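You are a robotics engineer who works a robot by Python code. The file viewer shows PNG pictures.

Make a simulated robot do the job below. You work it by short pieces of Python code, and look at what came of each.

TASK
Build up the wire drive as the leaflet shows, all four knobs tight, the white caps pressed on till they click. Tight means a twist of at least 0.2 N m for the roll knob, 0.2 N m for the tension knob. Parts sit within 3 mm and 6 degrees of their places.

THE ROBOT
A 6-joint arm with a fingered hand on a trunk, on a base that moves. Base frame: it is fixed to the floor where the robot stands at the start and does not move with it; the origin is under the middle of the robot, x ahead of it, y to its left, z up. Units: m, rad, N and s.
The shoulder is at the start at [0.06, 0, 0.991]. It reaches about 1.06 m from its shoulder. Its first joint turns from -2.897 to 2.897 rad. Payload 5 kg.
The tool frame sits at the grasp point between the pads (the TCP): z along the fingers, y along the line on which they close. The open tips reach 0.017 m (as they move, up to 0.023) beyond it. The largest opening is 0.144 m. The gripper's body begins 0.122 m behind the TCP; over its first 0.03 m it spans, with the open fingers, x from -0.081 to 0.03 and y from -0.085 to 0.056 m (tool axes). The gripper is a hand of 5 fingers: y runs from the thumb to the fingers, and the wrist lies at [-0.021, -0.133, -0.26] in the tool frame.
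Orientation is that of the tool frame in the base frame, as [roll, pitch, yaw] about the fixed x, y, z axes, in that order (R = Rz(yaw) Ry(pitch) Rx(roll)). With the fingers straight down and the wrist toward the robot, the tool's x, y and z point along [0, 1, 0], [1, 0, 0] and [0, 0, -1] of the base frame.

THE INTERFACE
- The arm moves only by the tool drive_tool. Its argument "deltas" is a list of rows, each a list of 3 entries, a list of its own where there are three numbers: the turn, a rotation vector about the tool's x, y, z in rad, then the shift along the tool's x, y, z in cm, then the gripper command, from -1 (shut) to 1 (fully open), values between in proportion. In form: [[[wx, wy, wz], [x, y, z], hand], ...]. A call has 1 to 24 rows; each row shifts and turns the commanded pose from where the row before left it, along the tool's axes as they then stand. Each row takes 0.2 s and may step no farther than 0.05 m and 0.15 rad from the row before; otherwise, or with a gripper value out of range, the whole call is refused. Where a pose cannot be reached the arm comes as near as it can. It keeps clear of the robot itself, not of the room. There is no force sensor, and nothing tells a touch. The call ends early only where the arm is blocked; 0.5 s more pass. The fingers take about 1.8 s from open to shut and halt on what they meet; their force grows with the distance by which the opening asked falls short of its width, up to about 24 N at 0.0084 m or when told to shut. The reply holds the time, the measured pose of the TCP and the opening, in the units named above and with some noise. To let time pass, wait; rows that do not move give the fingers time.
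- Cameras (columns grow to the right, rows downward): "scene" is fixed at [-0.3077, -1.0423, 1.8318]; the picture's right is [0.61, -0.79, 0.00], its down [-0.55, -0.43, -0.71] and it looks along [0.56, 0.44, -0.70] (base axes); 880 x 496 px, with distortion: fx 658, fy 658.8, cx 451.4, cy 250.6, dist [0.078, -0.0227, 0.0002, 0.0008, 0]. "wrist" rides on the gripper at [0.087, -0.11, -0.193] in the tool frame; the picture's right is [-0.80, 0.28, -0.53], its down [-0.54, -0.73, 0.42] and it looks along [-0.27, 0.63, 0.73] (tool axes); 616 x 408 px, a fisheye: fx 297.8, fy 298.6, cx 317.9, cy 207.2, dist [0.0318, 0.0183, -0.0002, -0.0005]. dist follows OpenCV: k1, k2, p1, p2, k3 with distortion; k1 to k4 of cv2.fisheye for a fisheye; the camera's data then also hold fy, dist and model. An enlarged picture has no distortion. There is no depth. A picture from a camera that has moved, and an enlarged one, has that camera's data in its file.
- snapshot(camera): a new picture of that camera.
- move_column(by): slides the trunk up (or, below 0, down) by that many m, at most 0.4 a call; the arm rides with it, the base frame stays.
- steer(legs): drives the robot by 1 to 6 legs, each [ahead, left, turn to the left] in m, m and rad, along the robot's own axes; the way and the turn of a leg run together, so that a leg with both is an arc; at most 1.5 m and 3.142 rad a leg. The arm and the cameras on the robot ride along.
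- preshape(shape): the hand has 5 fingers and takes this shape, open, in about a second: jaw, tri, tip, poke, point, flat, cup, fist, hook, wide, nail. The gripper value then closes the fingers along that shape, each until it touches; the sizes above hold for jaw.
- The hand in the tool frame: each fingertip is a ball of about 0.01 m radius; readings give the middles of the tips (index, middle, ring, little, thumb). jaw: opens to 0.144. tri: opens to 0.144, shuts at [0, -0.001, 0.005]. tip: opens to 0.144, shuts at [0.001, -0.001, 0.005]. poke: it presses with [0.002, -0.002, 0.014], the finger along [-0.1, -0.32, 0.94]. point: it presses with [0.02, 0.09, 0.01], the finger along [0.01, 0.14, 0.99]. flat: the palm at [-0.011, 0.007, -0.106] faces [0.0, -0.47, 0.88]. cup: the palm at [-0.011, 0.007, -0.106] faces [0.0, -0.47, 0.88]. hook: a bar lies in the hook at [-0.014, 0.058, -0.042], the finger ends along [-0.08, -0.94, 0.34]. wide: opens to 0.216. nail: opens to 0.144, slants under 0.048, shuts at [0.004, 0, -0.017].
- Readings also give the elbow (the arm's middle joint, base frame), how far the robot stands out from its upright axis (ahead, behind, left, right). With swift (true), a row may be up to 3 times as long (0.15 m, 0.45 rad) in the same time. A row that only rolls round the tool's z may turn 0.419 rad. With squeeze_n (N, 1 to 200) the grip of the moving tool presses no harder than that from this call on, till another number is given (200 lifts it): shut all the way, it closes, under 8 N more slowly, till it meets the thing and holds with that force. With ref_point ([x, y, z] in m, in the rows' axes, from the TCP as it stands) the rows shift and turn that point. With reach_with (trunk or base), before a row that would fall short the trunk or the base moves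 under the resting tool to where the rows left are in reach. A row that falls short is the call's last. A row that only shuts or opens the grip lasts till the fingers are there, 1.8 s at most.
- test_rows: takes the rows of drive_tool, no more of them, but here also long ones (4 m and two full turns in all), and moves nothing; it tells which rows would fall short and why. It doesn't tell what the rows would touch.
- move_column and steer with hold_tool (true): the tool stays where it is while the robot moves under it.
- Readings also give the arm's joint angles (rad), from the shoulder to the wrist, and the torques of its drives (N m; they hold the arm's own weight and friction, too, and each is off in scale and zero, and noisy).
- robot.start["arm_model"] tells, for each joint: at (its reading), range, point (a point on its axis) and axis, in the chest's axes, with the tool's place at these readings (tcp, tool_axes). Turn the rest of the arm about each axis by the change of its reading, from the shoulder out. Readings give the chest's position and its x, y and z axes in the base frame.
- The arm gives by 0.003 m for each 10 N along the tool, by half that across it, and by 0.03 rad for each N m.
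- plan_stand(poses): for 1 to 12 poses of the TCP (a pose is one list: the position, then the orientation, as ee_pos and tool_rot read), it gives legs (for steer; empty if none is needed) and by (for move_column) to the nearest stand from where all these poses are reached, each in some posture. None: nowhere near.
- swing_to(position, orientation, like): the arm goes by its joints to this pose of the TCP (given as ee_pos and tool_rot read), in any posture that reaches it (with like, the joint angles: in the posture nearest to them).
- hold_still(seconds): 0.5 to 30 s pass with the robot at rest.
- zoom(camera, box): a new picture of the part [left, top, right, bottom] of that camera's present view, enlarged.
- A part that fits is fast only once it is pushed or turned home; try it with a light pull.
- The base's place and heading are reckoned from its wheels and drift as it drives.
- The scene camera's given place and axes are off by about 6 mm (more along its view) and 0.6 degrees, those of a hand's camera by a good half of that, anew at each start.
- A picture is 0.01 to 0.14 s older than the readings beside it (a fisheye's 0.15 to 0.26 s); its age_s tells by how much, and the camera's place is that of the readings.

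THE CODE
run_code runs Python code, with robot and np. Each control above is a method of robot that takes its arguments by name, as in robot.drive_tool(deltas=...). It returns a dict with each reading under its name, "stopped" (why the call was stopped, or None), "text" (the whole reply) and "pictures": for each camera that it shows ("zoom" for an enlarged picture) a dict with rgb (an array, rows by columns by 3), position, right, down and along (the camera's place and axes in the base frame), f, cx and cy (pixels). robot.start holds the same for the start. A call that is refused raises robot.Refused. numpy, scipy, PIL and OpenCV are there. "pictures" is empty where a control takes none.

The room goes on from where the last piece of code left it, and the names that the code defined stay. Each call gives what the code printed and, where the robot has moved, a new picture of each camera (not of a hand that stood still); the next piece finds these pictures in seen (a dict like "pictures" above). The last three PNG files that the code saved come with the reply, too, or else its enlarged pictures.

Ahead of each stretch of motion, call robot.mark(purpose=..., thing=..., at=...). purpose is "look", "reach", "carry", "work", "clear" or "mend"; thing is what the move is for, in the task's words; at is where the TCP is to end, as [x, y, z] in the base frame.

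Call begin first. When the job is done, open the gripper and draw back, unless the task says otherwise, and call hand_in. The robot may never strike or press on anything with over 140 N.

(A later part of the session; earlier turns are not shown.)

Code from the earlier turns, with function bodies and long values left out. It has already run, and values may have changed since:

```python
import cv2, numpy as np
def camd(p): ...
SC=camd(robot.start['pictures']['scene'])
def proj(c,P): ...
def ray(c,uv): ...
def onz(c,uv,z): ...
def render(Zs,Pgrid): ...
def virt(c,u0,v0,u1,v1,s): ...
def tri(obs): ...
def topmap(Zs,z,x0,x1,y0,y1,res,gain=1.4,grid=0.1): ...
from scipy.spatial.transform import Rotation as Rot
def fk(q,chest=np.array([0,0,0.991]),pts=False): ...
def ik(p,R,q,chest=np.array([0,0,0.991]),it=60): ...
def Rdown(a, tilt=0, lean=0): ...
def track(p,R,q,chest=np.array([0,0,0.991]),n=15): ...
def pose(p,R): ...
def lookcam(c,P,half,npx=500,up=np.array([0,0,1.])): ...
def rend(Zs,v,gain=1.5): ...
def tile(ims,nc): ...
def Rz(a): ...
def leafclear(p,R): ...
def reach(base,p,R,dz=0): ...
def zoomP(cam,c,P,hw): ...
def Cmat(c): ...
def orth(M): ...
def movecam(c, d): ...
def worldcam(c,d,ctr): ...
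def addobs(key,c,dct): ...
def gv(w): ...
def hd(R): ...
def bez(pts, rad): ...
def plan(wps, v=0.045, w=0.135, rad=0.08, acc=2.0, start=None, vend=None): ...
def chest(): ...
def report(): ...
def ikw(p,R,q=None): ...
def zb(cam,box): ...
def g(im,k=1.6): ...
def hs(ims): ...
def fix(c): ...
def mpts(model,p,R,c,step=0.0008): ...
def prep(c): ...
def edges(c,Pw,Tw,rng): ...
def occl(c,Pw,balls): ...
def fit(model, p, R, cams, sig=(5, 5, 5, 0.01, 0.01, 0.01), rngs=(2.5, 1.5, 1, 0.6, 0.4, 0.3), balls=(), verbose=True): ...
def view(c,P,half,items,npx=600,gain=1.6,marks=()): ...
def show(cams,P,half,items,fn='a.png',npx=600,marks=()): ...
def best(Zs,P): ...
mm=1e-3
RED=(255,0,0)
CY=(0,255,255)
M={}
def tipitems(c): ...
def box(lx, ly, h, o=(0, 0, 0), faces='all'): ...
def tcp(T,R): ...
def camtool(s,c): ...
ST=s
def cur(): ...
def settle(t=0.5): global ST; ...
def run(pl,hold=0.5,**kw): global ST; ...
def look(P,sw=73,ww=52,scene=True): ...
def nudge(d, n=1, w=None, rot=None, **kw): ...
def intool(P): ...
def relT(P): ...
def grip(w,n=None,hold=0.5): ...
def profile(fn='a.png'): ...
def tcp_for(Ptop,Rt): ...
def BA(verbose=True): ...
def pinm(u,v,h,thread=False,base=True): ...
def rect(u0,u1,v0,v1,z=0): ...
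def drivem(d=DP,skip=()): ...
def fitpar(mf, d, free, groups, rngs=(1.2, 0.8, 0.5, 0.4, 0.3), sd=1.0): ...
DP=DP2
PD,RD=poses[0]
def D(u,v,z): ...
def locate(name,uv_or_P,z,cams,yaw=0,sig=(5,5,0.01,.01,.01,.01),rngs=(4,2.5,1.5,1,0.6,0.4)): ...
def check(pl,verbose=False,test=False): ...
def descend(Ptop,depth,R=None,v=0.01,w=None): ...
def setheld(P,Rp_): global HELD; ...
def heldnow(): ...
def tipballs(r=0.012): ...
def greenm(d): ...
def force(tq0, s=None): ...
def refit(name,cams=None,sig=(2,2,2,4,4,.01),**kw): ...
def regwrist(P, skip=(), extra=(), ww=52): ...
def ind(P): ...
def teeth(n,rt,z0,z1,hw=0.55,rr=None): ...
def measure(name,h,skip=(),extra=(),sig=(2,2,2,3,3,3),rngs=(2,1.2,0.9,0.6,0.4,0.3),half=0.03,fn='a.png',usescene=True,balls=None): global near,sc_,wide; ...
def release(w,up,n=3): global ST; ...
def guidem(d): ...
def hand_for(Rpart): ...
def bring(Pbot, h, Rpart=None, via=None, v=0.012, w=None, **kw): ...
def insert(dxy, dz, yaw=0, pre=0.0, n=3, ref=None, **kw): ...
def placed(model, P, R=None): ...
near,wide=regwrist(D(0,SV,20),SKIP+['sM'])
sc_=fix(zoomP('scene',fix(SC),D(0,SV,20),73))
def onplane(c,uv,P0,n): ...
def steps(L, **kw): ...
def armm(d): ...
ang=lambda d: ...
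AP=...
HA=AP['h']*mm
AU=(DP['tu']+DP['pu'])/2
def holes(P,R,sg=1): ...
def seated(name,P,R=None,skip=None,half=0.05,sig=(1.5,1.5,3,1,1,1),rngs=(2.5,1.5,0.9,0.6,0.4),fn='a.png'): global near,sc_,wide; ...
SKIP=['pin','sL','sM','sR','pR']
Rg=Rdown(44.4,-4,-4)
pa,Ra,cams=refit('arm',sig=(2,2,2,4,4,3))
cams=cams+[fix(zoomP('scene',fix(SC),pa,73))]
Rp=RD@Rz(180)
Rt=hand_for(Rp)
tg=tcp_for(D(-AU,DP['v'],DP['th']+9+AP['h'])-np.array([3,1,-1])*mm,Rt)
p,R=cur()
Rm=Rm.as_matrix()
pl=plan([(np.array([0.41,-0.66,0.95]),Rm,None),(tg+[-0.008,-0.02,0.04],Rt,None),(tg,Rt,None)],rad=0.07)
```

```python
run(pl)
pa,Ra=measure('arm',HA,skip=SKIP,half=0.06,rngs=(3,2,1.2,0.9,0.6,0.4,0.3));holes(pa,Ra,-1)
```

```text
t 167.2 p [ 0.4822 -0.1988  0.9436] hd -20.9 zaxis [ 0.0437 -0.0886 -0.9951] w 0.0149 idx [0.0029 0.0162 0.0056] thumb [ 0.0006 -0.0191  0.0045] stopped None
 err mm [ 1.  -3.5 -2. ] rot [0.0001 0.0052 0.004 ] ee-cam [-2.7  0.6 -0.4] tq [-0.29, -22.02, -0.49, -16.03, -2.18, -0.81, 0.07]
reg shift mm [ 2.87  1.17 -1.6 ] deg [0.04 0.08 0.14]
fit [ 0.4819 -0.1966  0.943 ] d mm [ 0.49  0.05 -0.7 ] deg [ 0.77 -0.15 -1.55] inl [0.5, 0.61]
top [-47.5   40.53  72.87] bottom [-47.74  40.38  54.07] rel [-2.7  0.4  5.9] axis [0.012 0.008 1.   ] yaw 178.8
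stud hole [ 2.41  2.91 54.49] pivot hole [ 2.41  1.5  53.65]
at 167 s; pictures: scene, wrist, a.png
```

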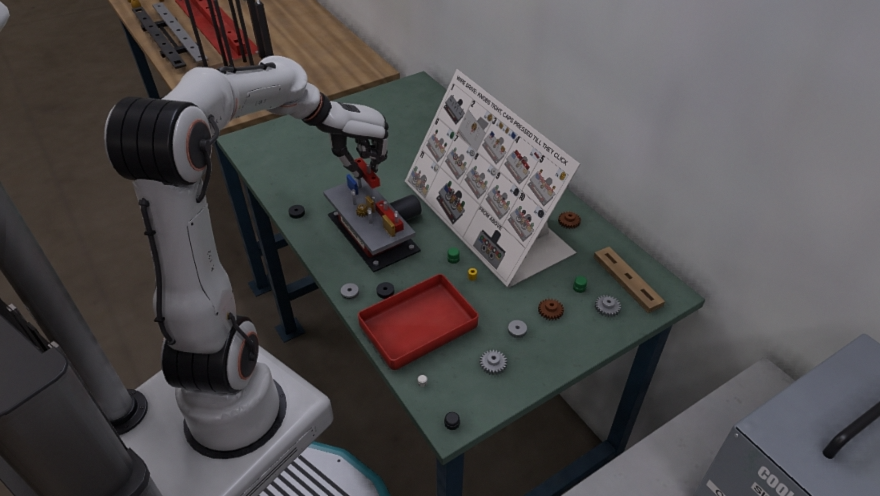

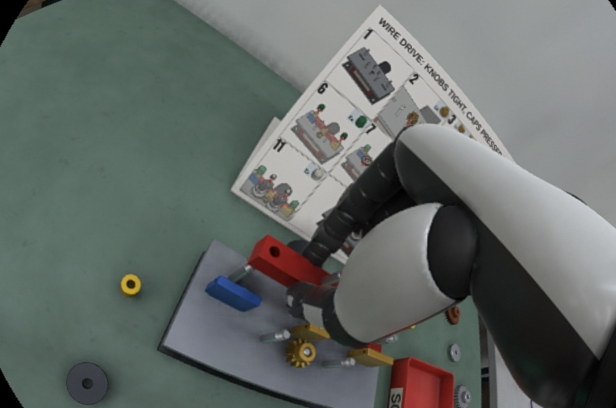

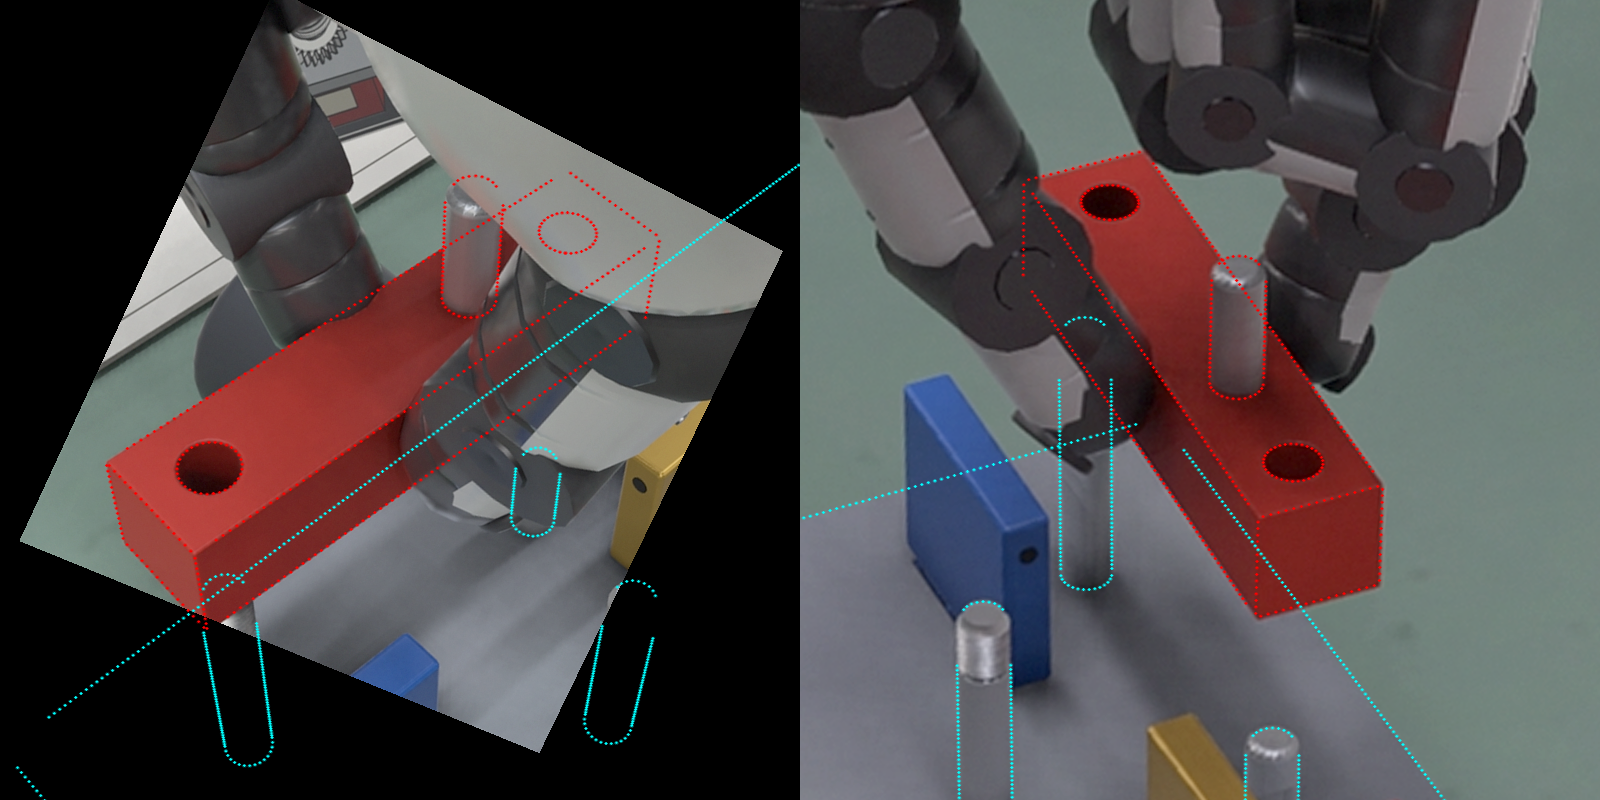

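```python
insert([-2.41,-2.2],4.6,yaw=1.2,pre=2.3,n=1)
pa,Ra=measure('arm',HA,skip=SKIP,half=0.06);holes(pa,Ra,-1)
```

```text
t 168.4 p [ 0.4804 -0.194   0.9403] hd -19.9 zaxis [ 0.0503 -0.0954 -0.9942] w 0.0149 idx [0.0029 0.0162 0.0056] thumb [ 0.0006 -0.0191  0.0045] stopped None
 err mm [-3.3  0.5  3. ] rot [-0.0083 -0.0065 -0.0056] ee-cam [ 0.6 -0.8 -1.8] tq [0.13, -22.33, -0.61, -16.12, -2.02, -0.75, 0.03]
reg shift mm [ 3.72  0.16 -2.14] deg [0.01 0.06 0.14]
fit [ 0.481  -0.193   0.9392] d mm [-0.   -0.07 -0.01] deg [-0.01 -0.07  0.06] inl [0.48, 0.59]
top [-50.65  38.48  69.04] bottom [-50.78  38.49  50.24] rel [-2.7  0.4  5.9] axis [ 0.006 -0.001  1.   ] yaw 179.9
stud hole [-0.63  0.38 50.46] pivot hole [-0.62  0.26 50.02]
at 168 s; pictures: scene, wrist, a.png
```

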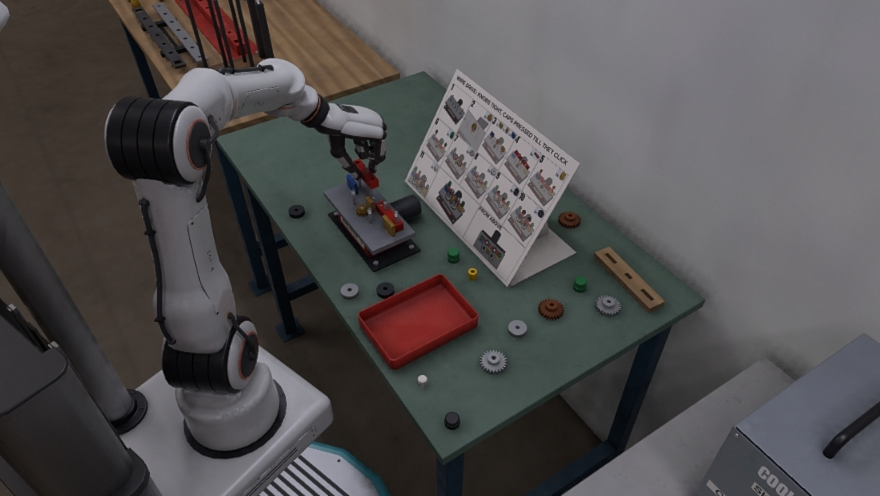

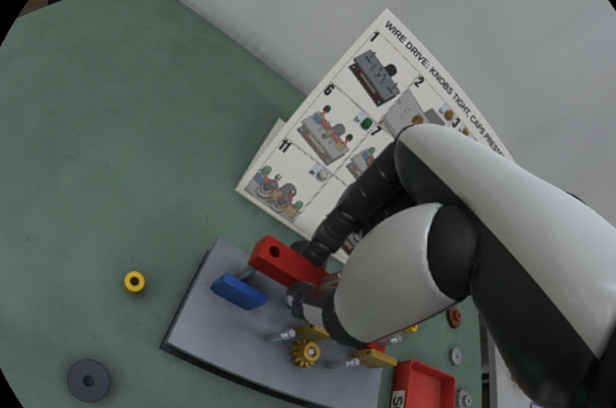

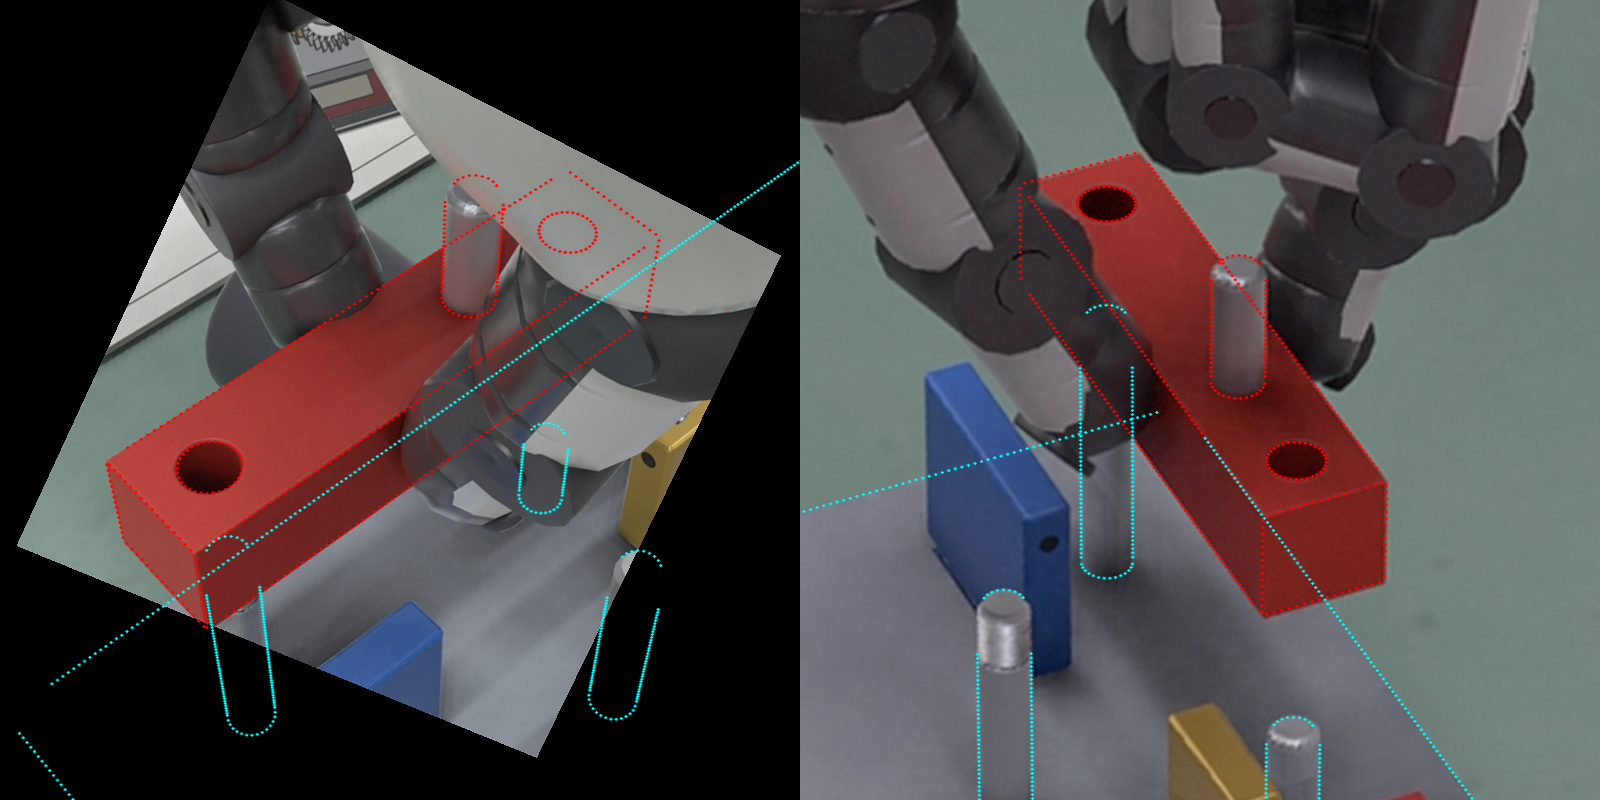

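```python
tq0=np.array(ST['joint torques'])
steps([[0.4,-0.25,-1.5],[0,0,-2.5],[0,0,-4]])
print(force(tq0))
pa,Ra=measure('arm',HA,skip=SKIP,half=0.06);holes(pa,Ra,-1)
```

```text
t 169.9 p [ 0.4801 -0.1932  0.9305] hd -19.8 zaxis [ 0.0502 -0.0953 -0.9942] w 0.0149 idx [0.0029 0.0162 0.0056] thumb [ 0.0006 -0.0191  0.0045] stopped None
 err mm [-3.6  1.   0.3] rot [-0.     -0.0009 -0.0018] ee-cam [-0.8 -2.   1.2] tq [-0.32, -22.21, -0.16, -16.17, -2.04, -0.76, 0.02]
[ 0.2123 -0.5559  0.0876]
reg shift mm [ 2.68 -0.5   0.59] deg [ 0.12 -0.4   0.12]
fit [ 0.4799 -0.1932  0.9313] d mm [ 0.28 -0.46 -0.8 ] deg [-0.15  0.43 -0.18] inl [0.34, 0.61]
top [-50.03  37.55  61.14] bottom [-50.14  37.57  42.34] rel [-2.5 -0.1  5.1] axis [ 0.006 -0.001  1.   ] yaw 179.7
stud hole [-0.   -0.44 42.54] pivot hole [ 0.02 -0.75 42.14]
at 170 s; pictures: scene, wrist, a.png
```

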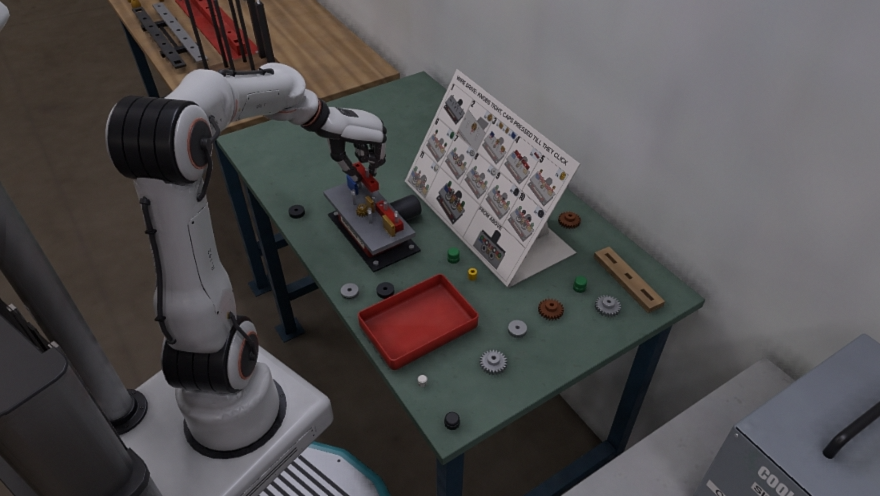

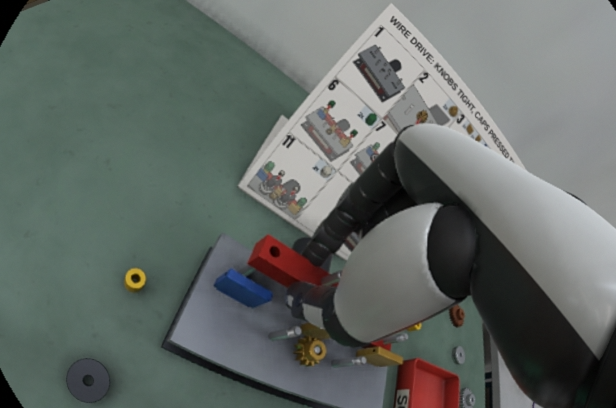

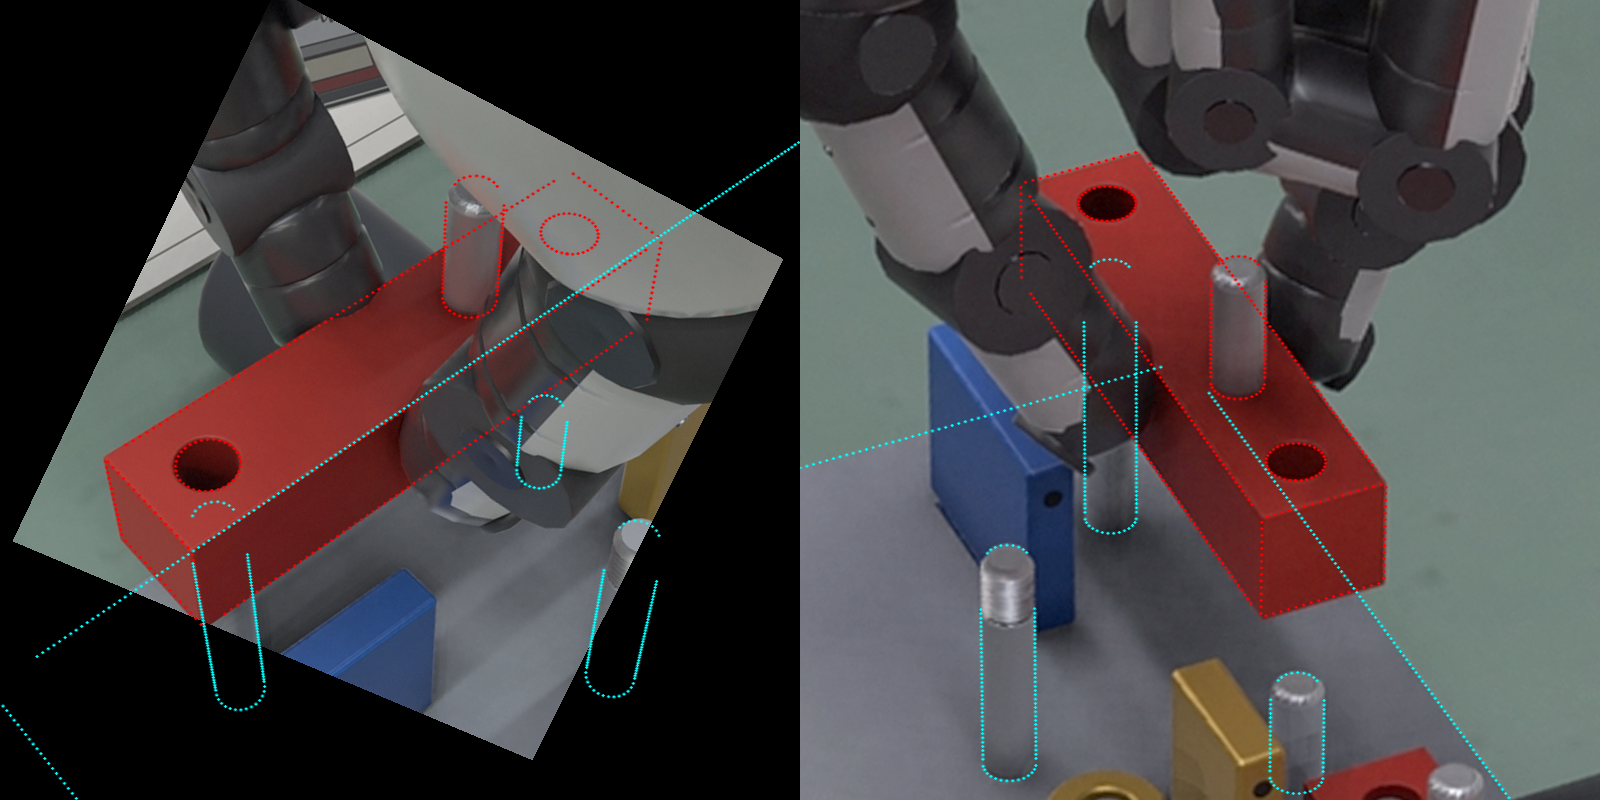

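```python
steps([[0,0.2,-5],[0,0.2,-7],[0,0.1,-6.5],[0,0,-4]])
print(force(tq0))
pa,Ra=measure('arm',HA,skip=SKIP,half=0.06);holes(pa,Ra,-1)
```

```text
t 171.6 p [ 0.4815 -0.1941  0.9143] hd -19.6 zaxis [ 0.0535 -0.0929 -0.9942] w 0.0159 idx [0.0029 0.0162 0.0056] thumb [-0.0003 -0.0206  0.0039] stopped None
 err mm [-1.7 -0.3  5.7] rot [0.0002 0.004  0.0025] ee-cam [-1.4 -1.7  0.4] tq [0.14, -15.31, -0.57, -10.75, -1.18, -0.59, 0.1]
[-2.4253 -0.5009 13.2028]
reg shift mm [ 3.06 -0.06 -0.86] deg [-0.12 -0.02 -0.02]
fit [ 0.4823 -0.1936  0.9144] d mm [0.62 0.15 0.72] deg [0.95 4.73 1.39] inl [0.09, 0.25]
top [-50.44  39.96  44.26] bottom [-50.28  38.36  25.53] rel [-1.8  0.1  5.8] axis [-0.008  0.085  0.996] yaw 181.2
stud hole [-0.13 -0.55 25.31] pivot hole [-0.13  0.94 25.75]
at 172 s; pictures: scene, wrist, a.png
```

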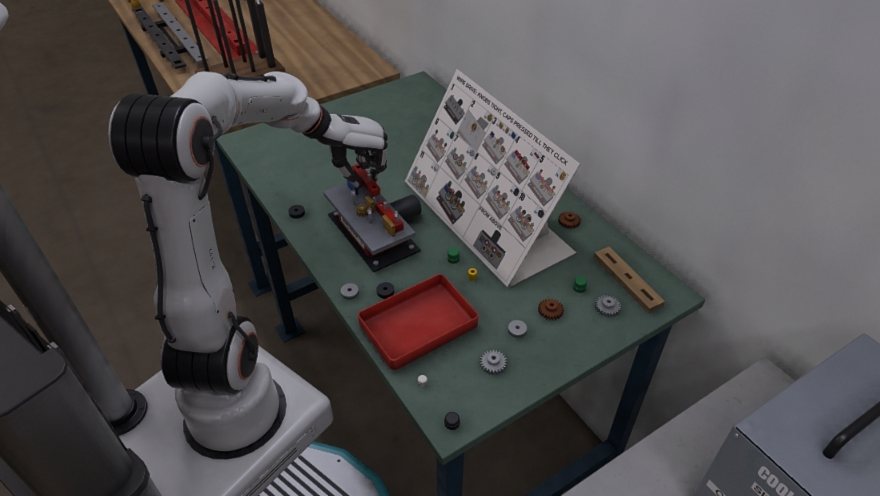

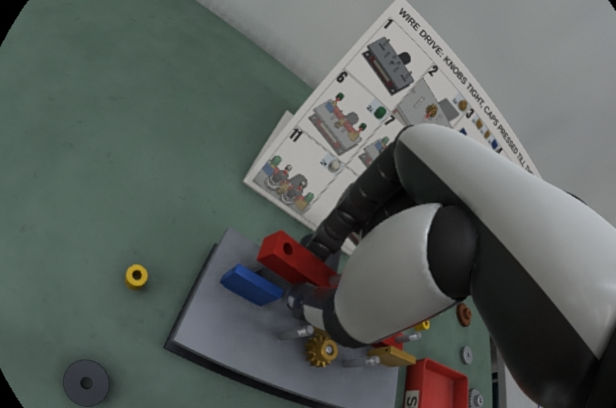

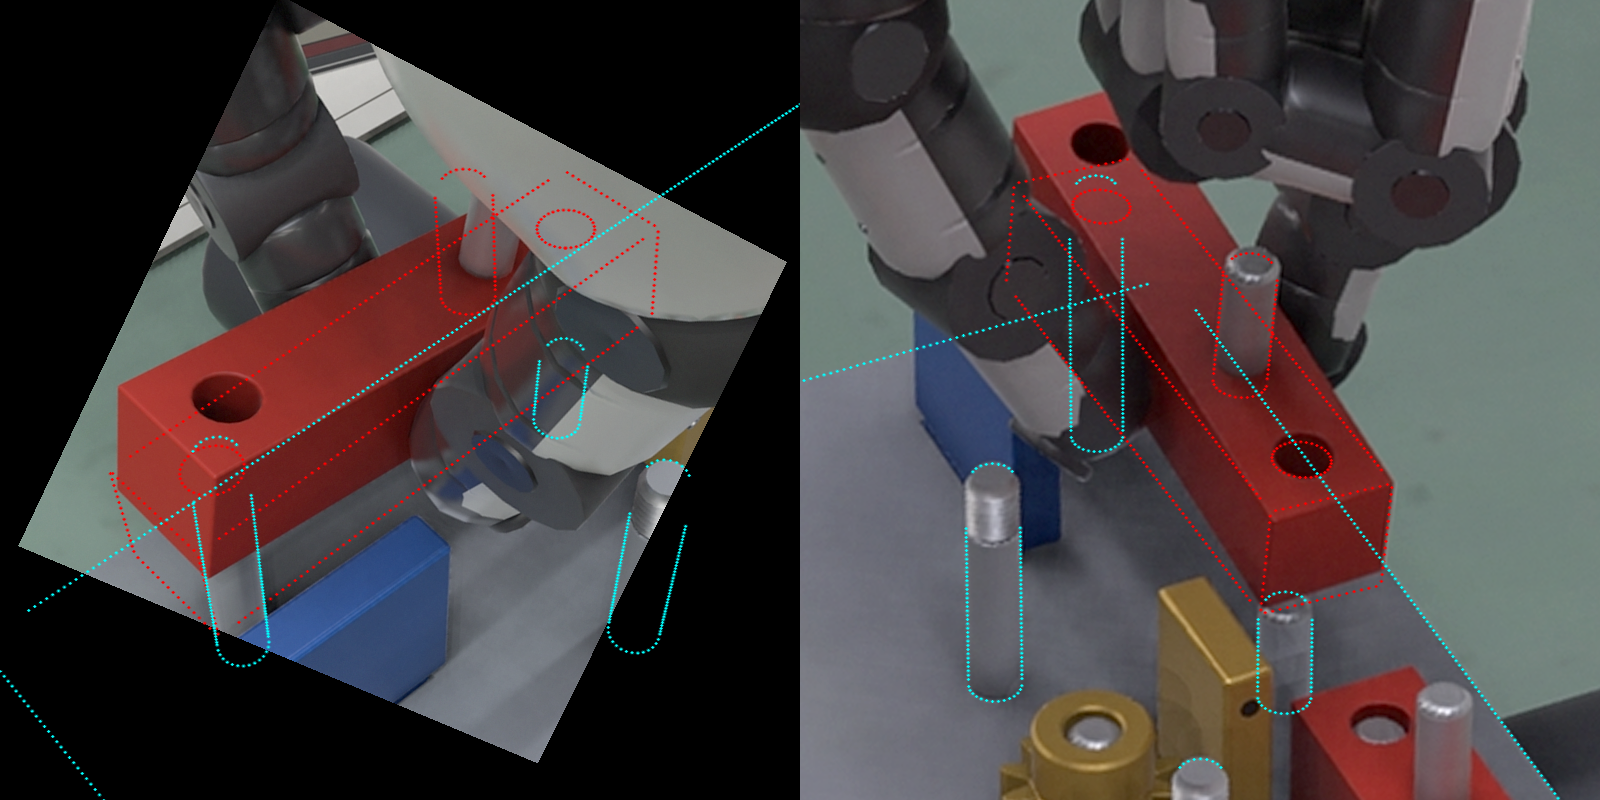

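```python
R0=RD@Rot.from_rotvec([np.radians(-4),np.radians(7),0]).as_matrix()@Rz(180)
P0=D(-50,39.5,49)
pa,Ra=fit(M['arm'],P0,R0,[near,sc_],sig=(3,3,3,5,5,5),rngs=(4,3,2,1.2,0.9,0.6,0.4,0.3),balls=tipballs(0.0105))
print('top',ind(pa).round(2),'rel',relT(pa).round(1),'axis',(RD.T@Ra[:,2]).round(3),'yaw %.1f'%(hd(Ra)-hd(RD)));holes(pa,Ra,-1)
print('top of stud hole',ind(pa+Ra[:,0]*AP['s']*mm))
show([near,sc_],pa-[0,0,0.013],0.06,[(M['arm'],pa,Ra,RED),(drivem(DP,SKIP),PD,RD,CY)],npx=800)
```

```text
fit [ 0.4805 -0.1956  0.9227] d mm [-1.22 -1.75  3.59] deg [ 1.36 -4.28  1.66] inl [0.51, 0.71]
top [-47.97  38.88  52.59] rel [-3.6 -2.  14.1] axis [0.166 0.011 0.986] yaw 182.0
stud hole [-0.45 -0.65 39.72] pivot hole [-1.42  1.65 28.39]
top of stud hole [-81.5713  37.7252  58.2577]
at 172 s; pictures: a.png
```

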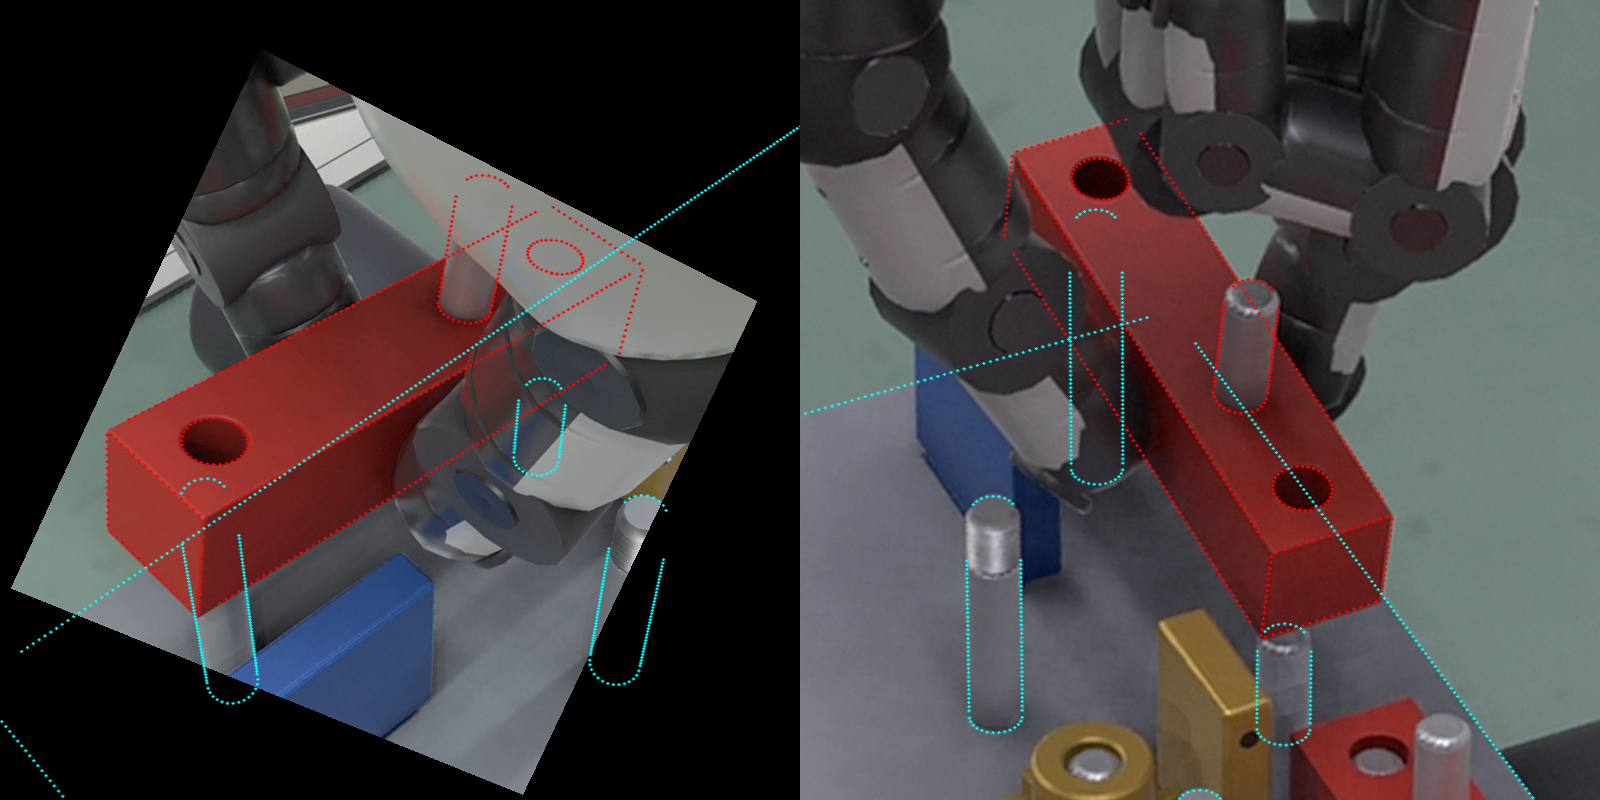

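```python
robot.mark(purpose='mend',thing='left red arm',at=list(D(-AU,DP['v'],46)))
setheld(pa,Ra)
Rp=RD@Rz(180);Rt=hand_for(Rp);tg=tcp_for(D(-AU,DP['v']+0.2,41+AP['h']),Rt)+[0,0,0.0045]
p,R=cur();print(p,tg,hd(Rt),Rt[:,2])
pl=plan([(p+[0,0,0.0052],R,None),(tg,Rt,None)],v=0.005,w=0.05,rad=0.001,acc=1)
print(np.array([ind(x) for x in pl['P']]).round(1))
check(pl)
```

```text
[ 0.4845 -0.1941  0.9135] [ 0.4844 -0.1936  0.9249] -20.708318741955402 [ 0.0041 -0.2544 -0.9671]
[[-50.6  42.3  43.3]
 [-50.6  42.3  45.6]
 [-50.6  42.3  49.1]
 [-50.8  42.2  50.7]
 [-50.9  42.1  52.3]
 [-51.   42.   54. ]
 [-51.1  41.9  54.8]]
rows 6 ikerr 0.0000 maxdq 0.07 sv 0.097 q4 1.88..2.00 q [-0.6   0.19  0.    1.88 -1.23  1.17  1.06] leaf ('tip', np.float64(0.141))
at 172 s; pictures: none, as the robot has not moved
```

```python
run(pl)
print(force(tq0))
pa,Ra=measure('arm',HA,skip=SKIP,half=0.06,sig=(2,2,2,4,4,4),rngs=(4,3,2,1.2,0.9,0.6,0.4,0.3));holes(pa,Ra,-1)
```

```text
t 173.8 p [ 0.4808 -0.1948  0.9193] hd -20.9 zaxis [-0.0011 -0.2539 -0.9672] w 0.0153 idx [0.0018 0.0151 0.0064] thumb [ 0.0012 -0.0212  0.0037] stopped None
 err mm [-3.6 -1.2 -5.7] rot [ 0.0005  0.0044 -0.0041] ee-cam [-2.1 -0.1  0. ] tq [1.25, -24.09, -0.51, -15.19, -2.71, -0.37, 0.08]
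[ 1.561   2.8543 -2.7027]
reg shift mm [ 2.45  0.3  -1.25] deg [0.02 0.05 0.03]
fit [ 0.4793 -0.1941  0.9265] d mm [-0.31  0.21 -1.04] deg [ 2.24 -1.84 -1.46] inl [0.5, 0.72]
top [-49.03  37.28  56.35] bottom [-49.89  37.54  37.58] rel [-3.2  0.7 13.4] axis [ 0.046 -0.014  0.999] yaw 178.3
stud hole [ 0.3   0.34 39.16] pivot hole [ 0.21 -1.6  35.99]
at 174 s; pictures: scene, wrist, a.png
```

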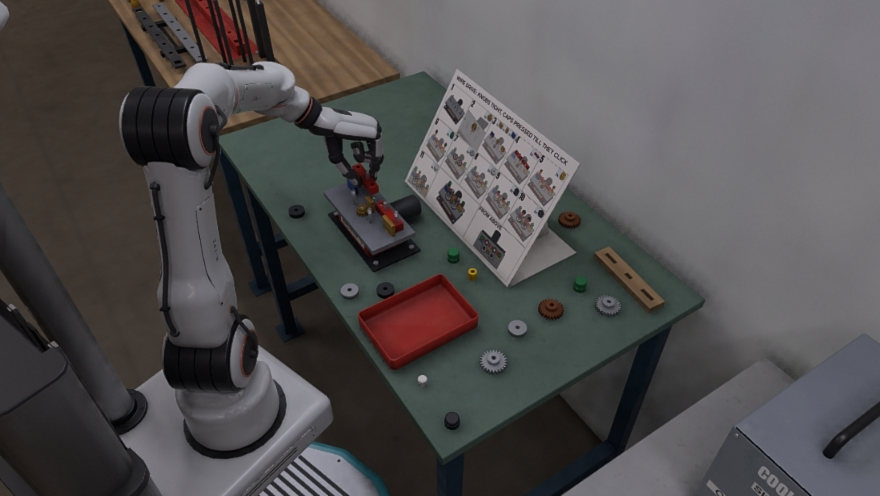

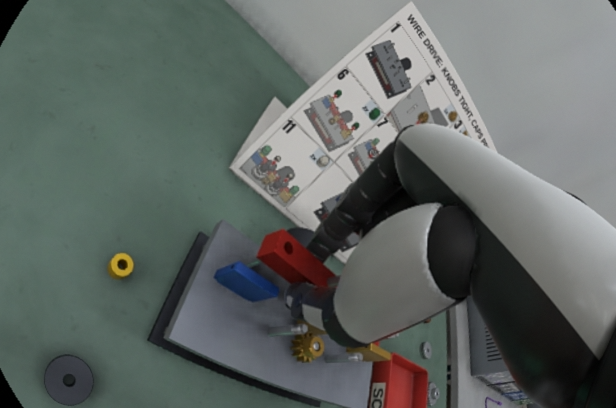

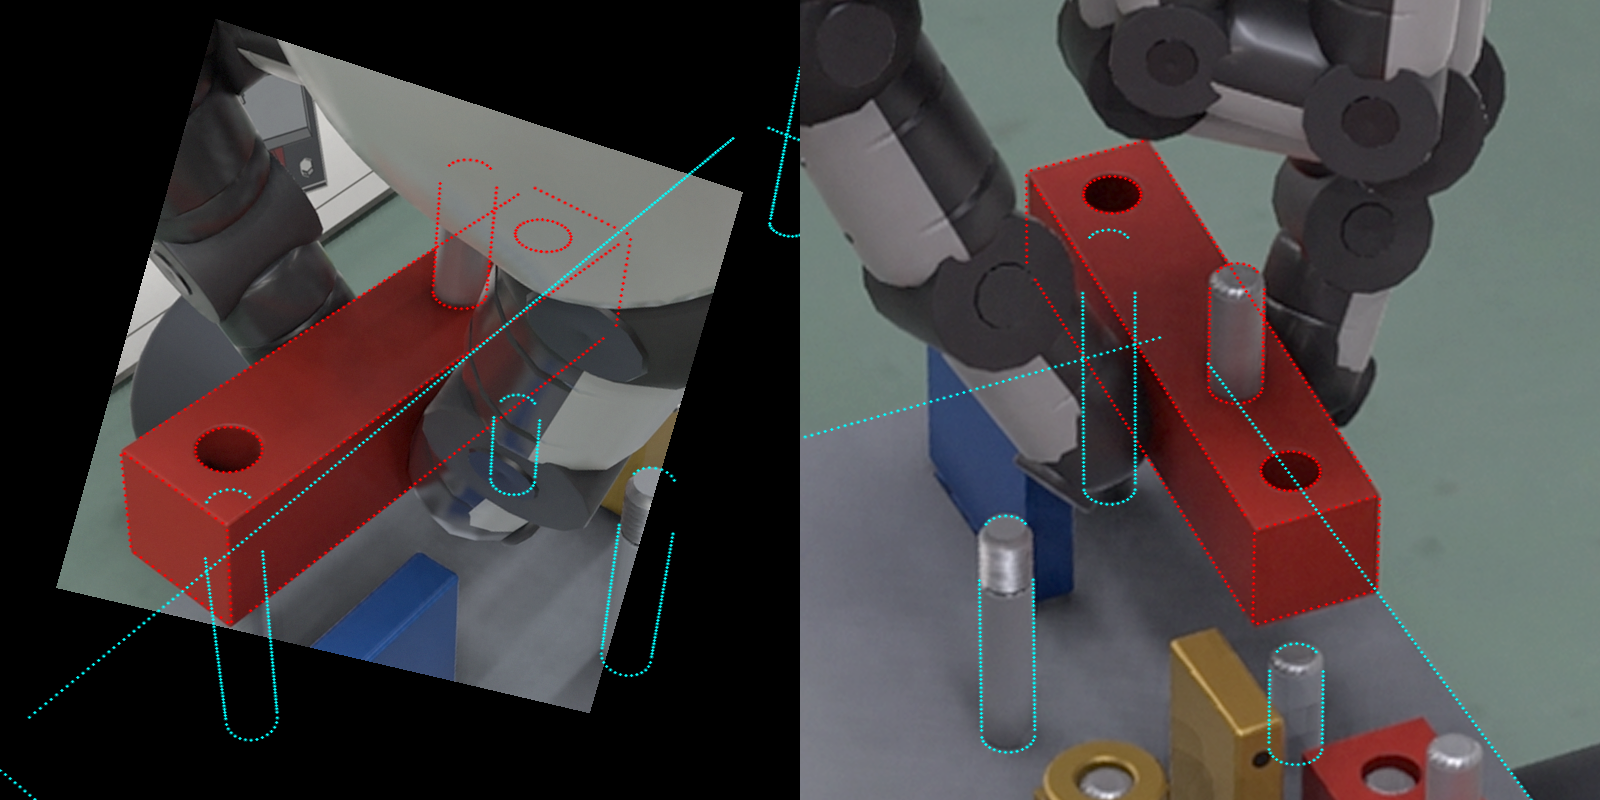

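```python
Rp=RD@Rz(180);Rt=hand_for(Rp);tg=tcp_for(D(-AU-0.6,DP['v'],39.5+AP['h']),Rt)
pl=plan([(tg,Rt,None)],v=0.004,w=0.04,acc=0);print(len(pl['rows']))
run(pl)
print(RD.T@force(tq0))
pa,Ra=measure('arm',HA,skip=SKIP,half=0.06,sig=(2,2,2,4,4,4),rngs=(3,2,1.2,0.9,0.6,0.4,0.3));holes(pa,Ra,-1)
```

```text
2
t 174.9 p [ 0.4819 -0.1936  0.921 ] hd -19.1 zaxis [-0.0219 -0.2871 -0.9576] w 0.0153 idx [0.0019 0.0161 0.0059] thumb [ 0.0017 -0.0196  0.0044] stopped None
 err mm [-2.4 -0.2  1.2] rot [ 0.0055  0.0018 -0.0015] ee-cam [-2.6 -0.4  0.5] tq [-0.94, -25.25, -0.57, -15.81, -2.36, -0.81, 0.2]
[-0.3542  3.1968 -4.3461]
reg shift mm [ 1.47  0.49 -1.38] deg [0.05 0.01 0.03]
fit [ 0.4797 -0.1924  0.9283] d mm [-0.06  0.11  0.05] deg [-0.69 -0.29 -2.08] inl [0.48, 0.66]
top [-50.75  37.1   58.14] bottom [-50.66  37.19  39.34] rel [-2.9  1.1 13.5] axis [-0.004 -0.005  1.   ] yaw 177.9
stud hole [-0.5   0.29 39.2 ] pivot hole [-0.53 -2.25 39.48]
at 175 s; pictures: scene, wrist, a.png
```

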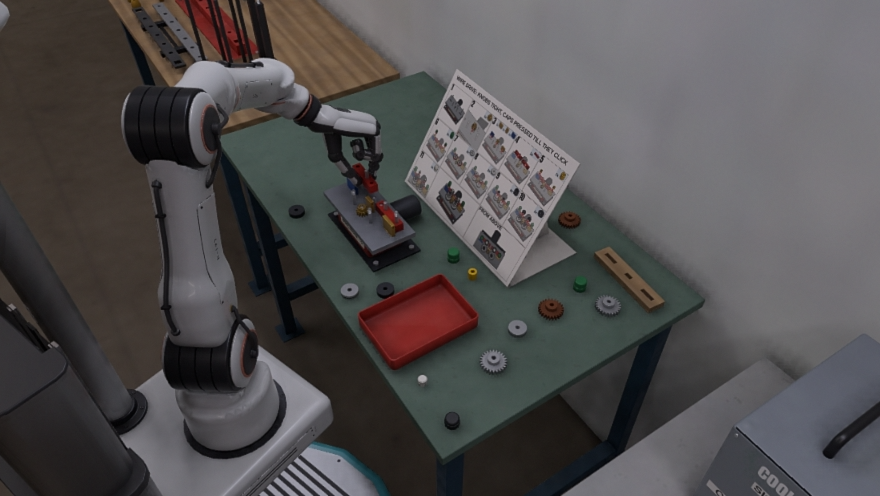

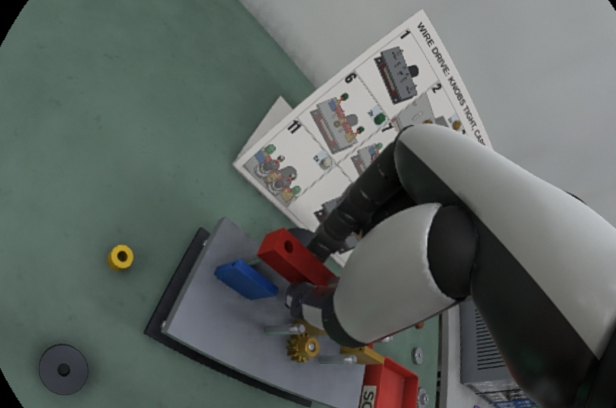

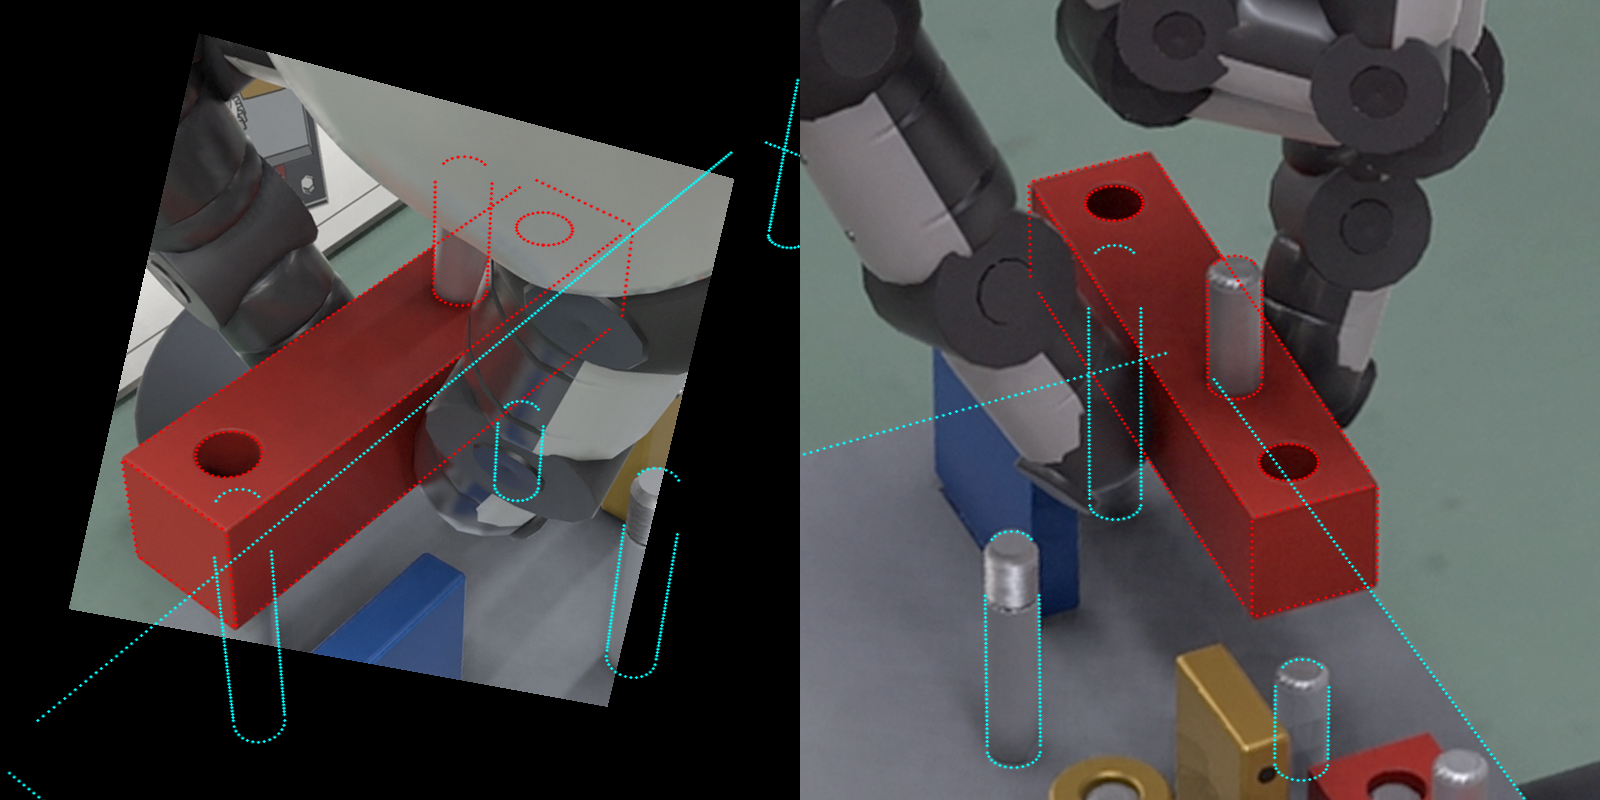

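```python
robot.mark(purpose='carry',thing='left red arm',at=list(D(-AU,DP['v'],27)))
insert([0.4,0.95],3.5,yaw=2.1,pre=0.0,n=2)
print(RD.T@force(tq0))
pa,Ra=measure('arm',HA,skip=SKIP,half=0.06,sig=(2,2,2,4,4,4),rngs=(3,2,1.2,0.9,0.6,0.4,0.3));holes(pa,Ra,-1)
```

```text
t 176.3 p [ 0.4813 -0.195   0.9187] hd -17.2 zaxis [-0.0124 -0.2883 -0.9575] w 0.0153 idx [0.0019 0.0161 0.0059] thumb [ 0.0017 -0.0196  0.0044] stopped None
 err mm [-2.9 -1.3  2.6] rot [-0.0016  0.0003 -0.0027] ee-cam [-1.  -0.3  0.2] tq [-1.63, -24.0, -0.58, -15.67, -2.04, -0.93, 0.22]
[ 1.0163  3.2921 -2.3157]
reg shift mm [ 2.24 -2.61 -2.41] deg [ 0.79 -0.26  0.19]
fit [ 0.4785 -0.1965  0.9277] d mm [-1.22  0.62  2.74] deg [ 4.14 -0.9   0.92] inl [0.36, 0.47]
top [-46.47  37.27  57.55] bottom [-48.02  37.21  38.81] rel [-4.3  1.5 16.2] axis [0.082 0.003 0.997] yaw 180.9
stud hole [ 2.24 -1.5  41.61] pivot hole [ 2.02 -0.41 36.01]
at 176 s; pictures: scene, wrist, a.png
```

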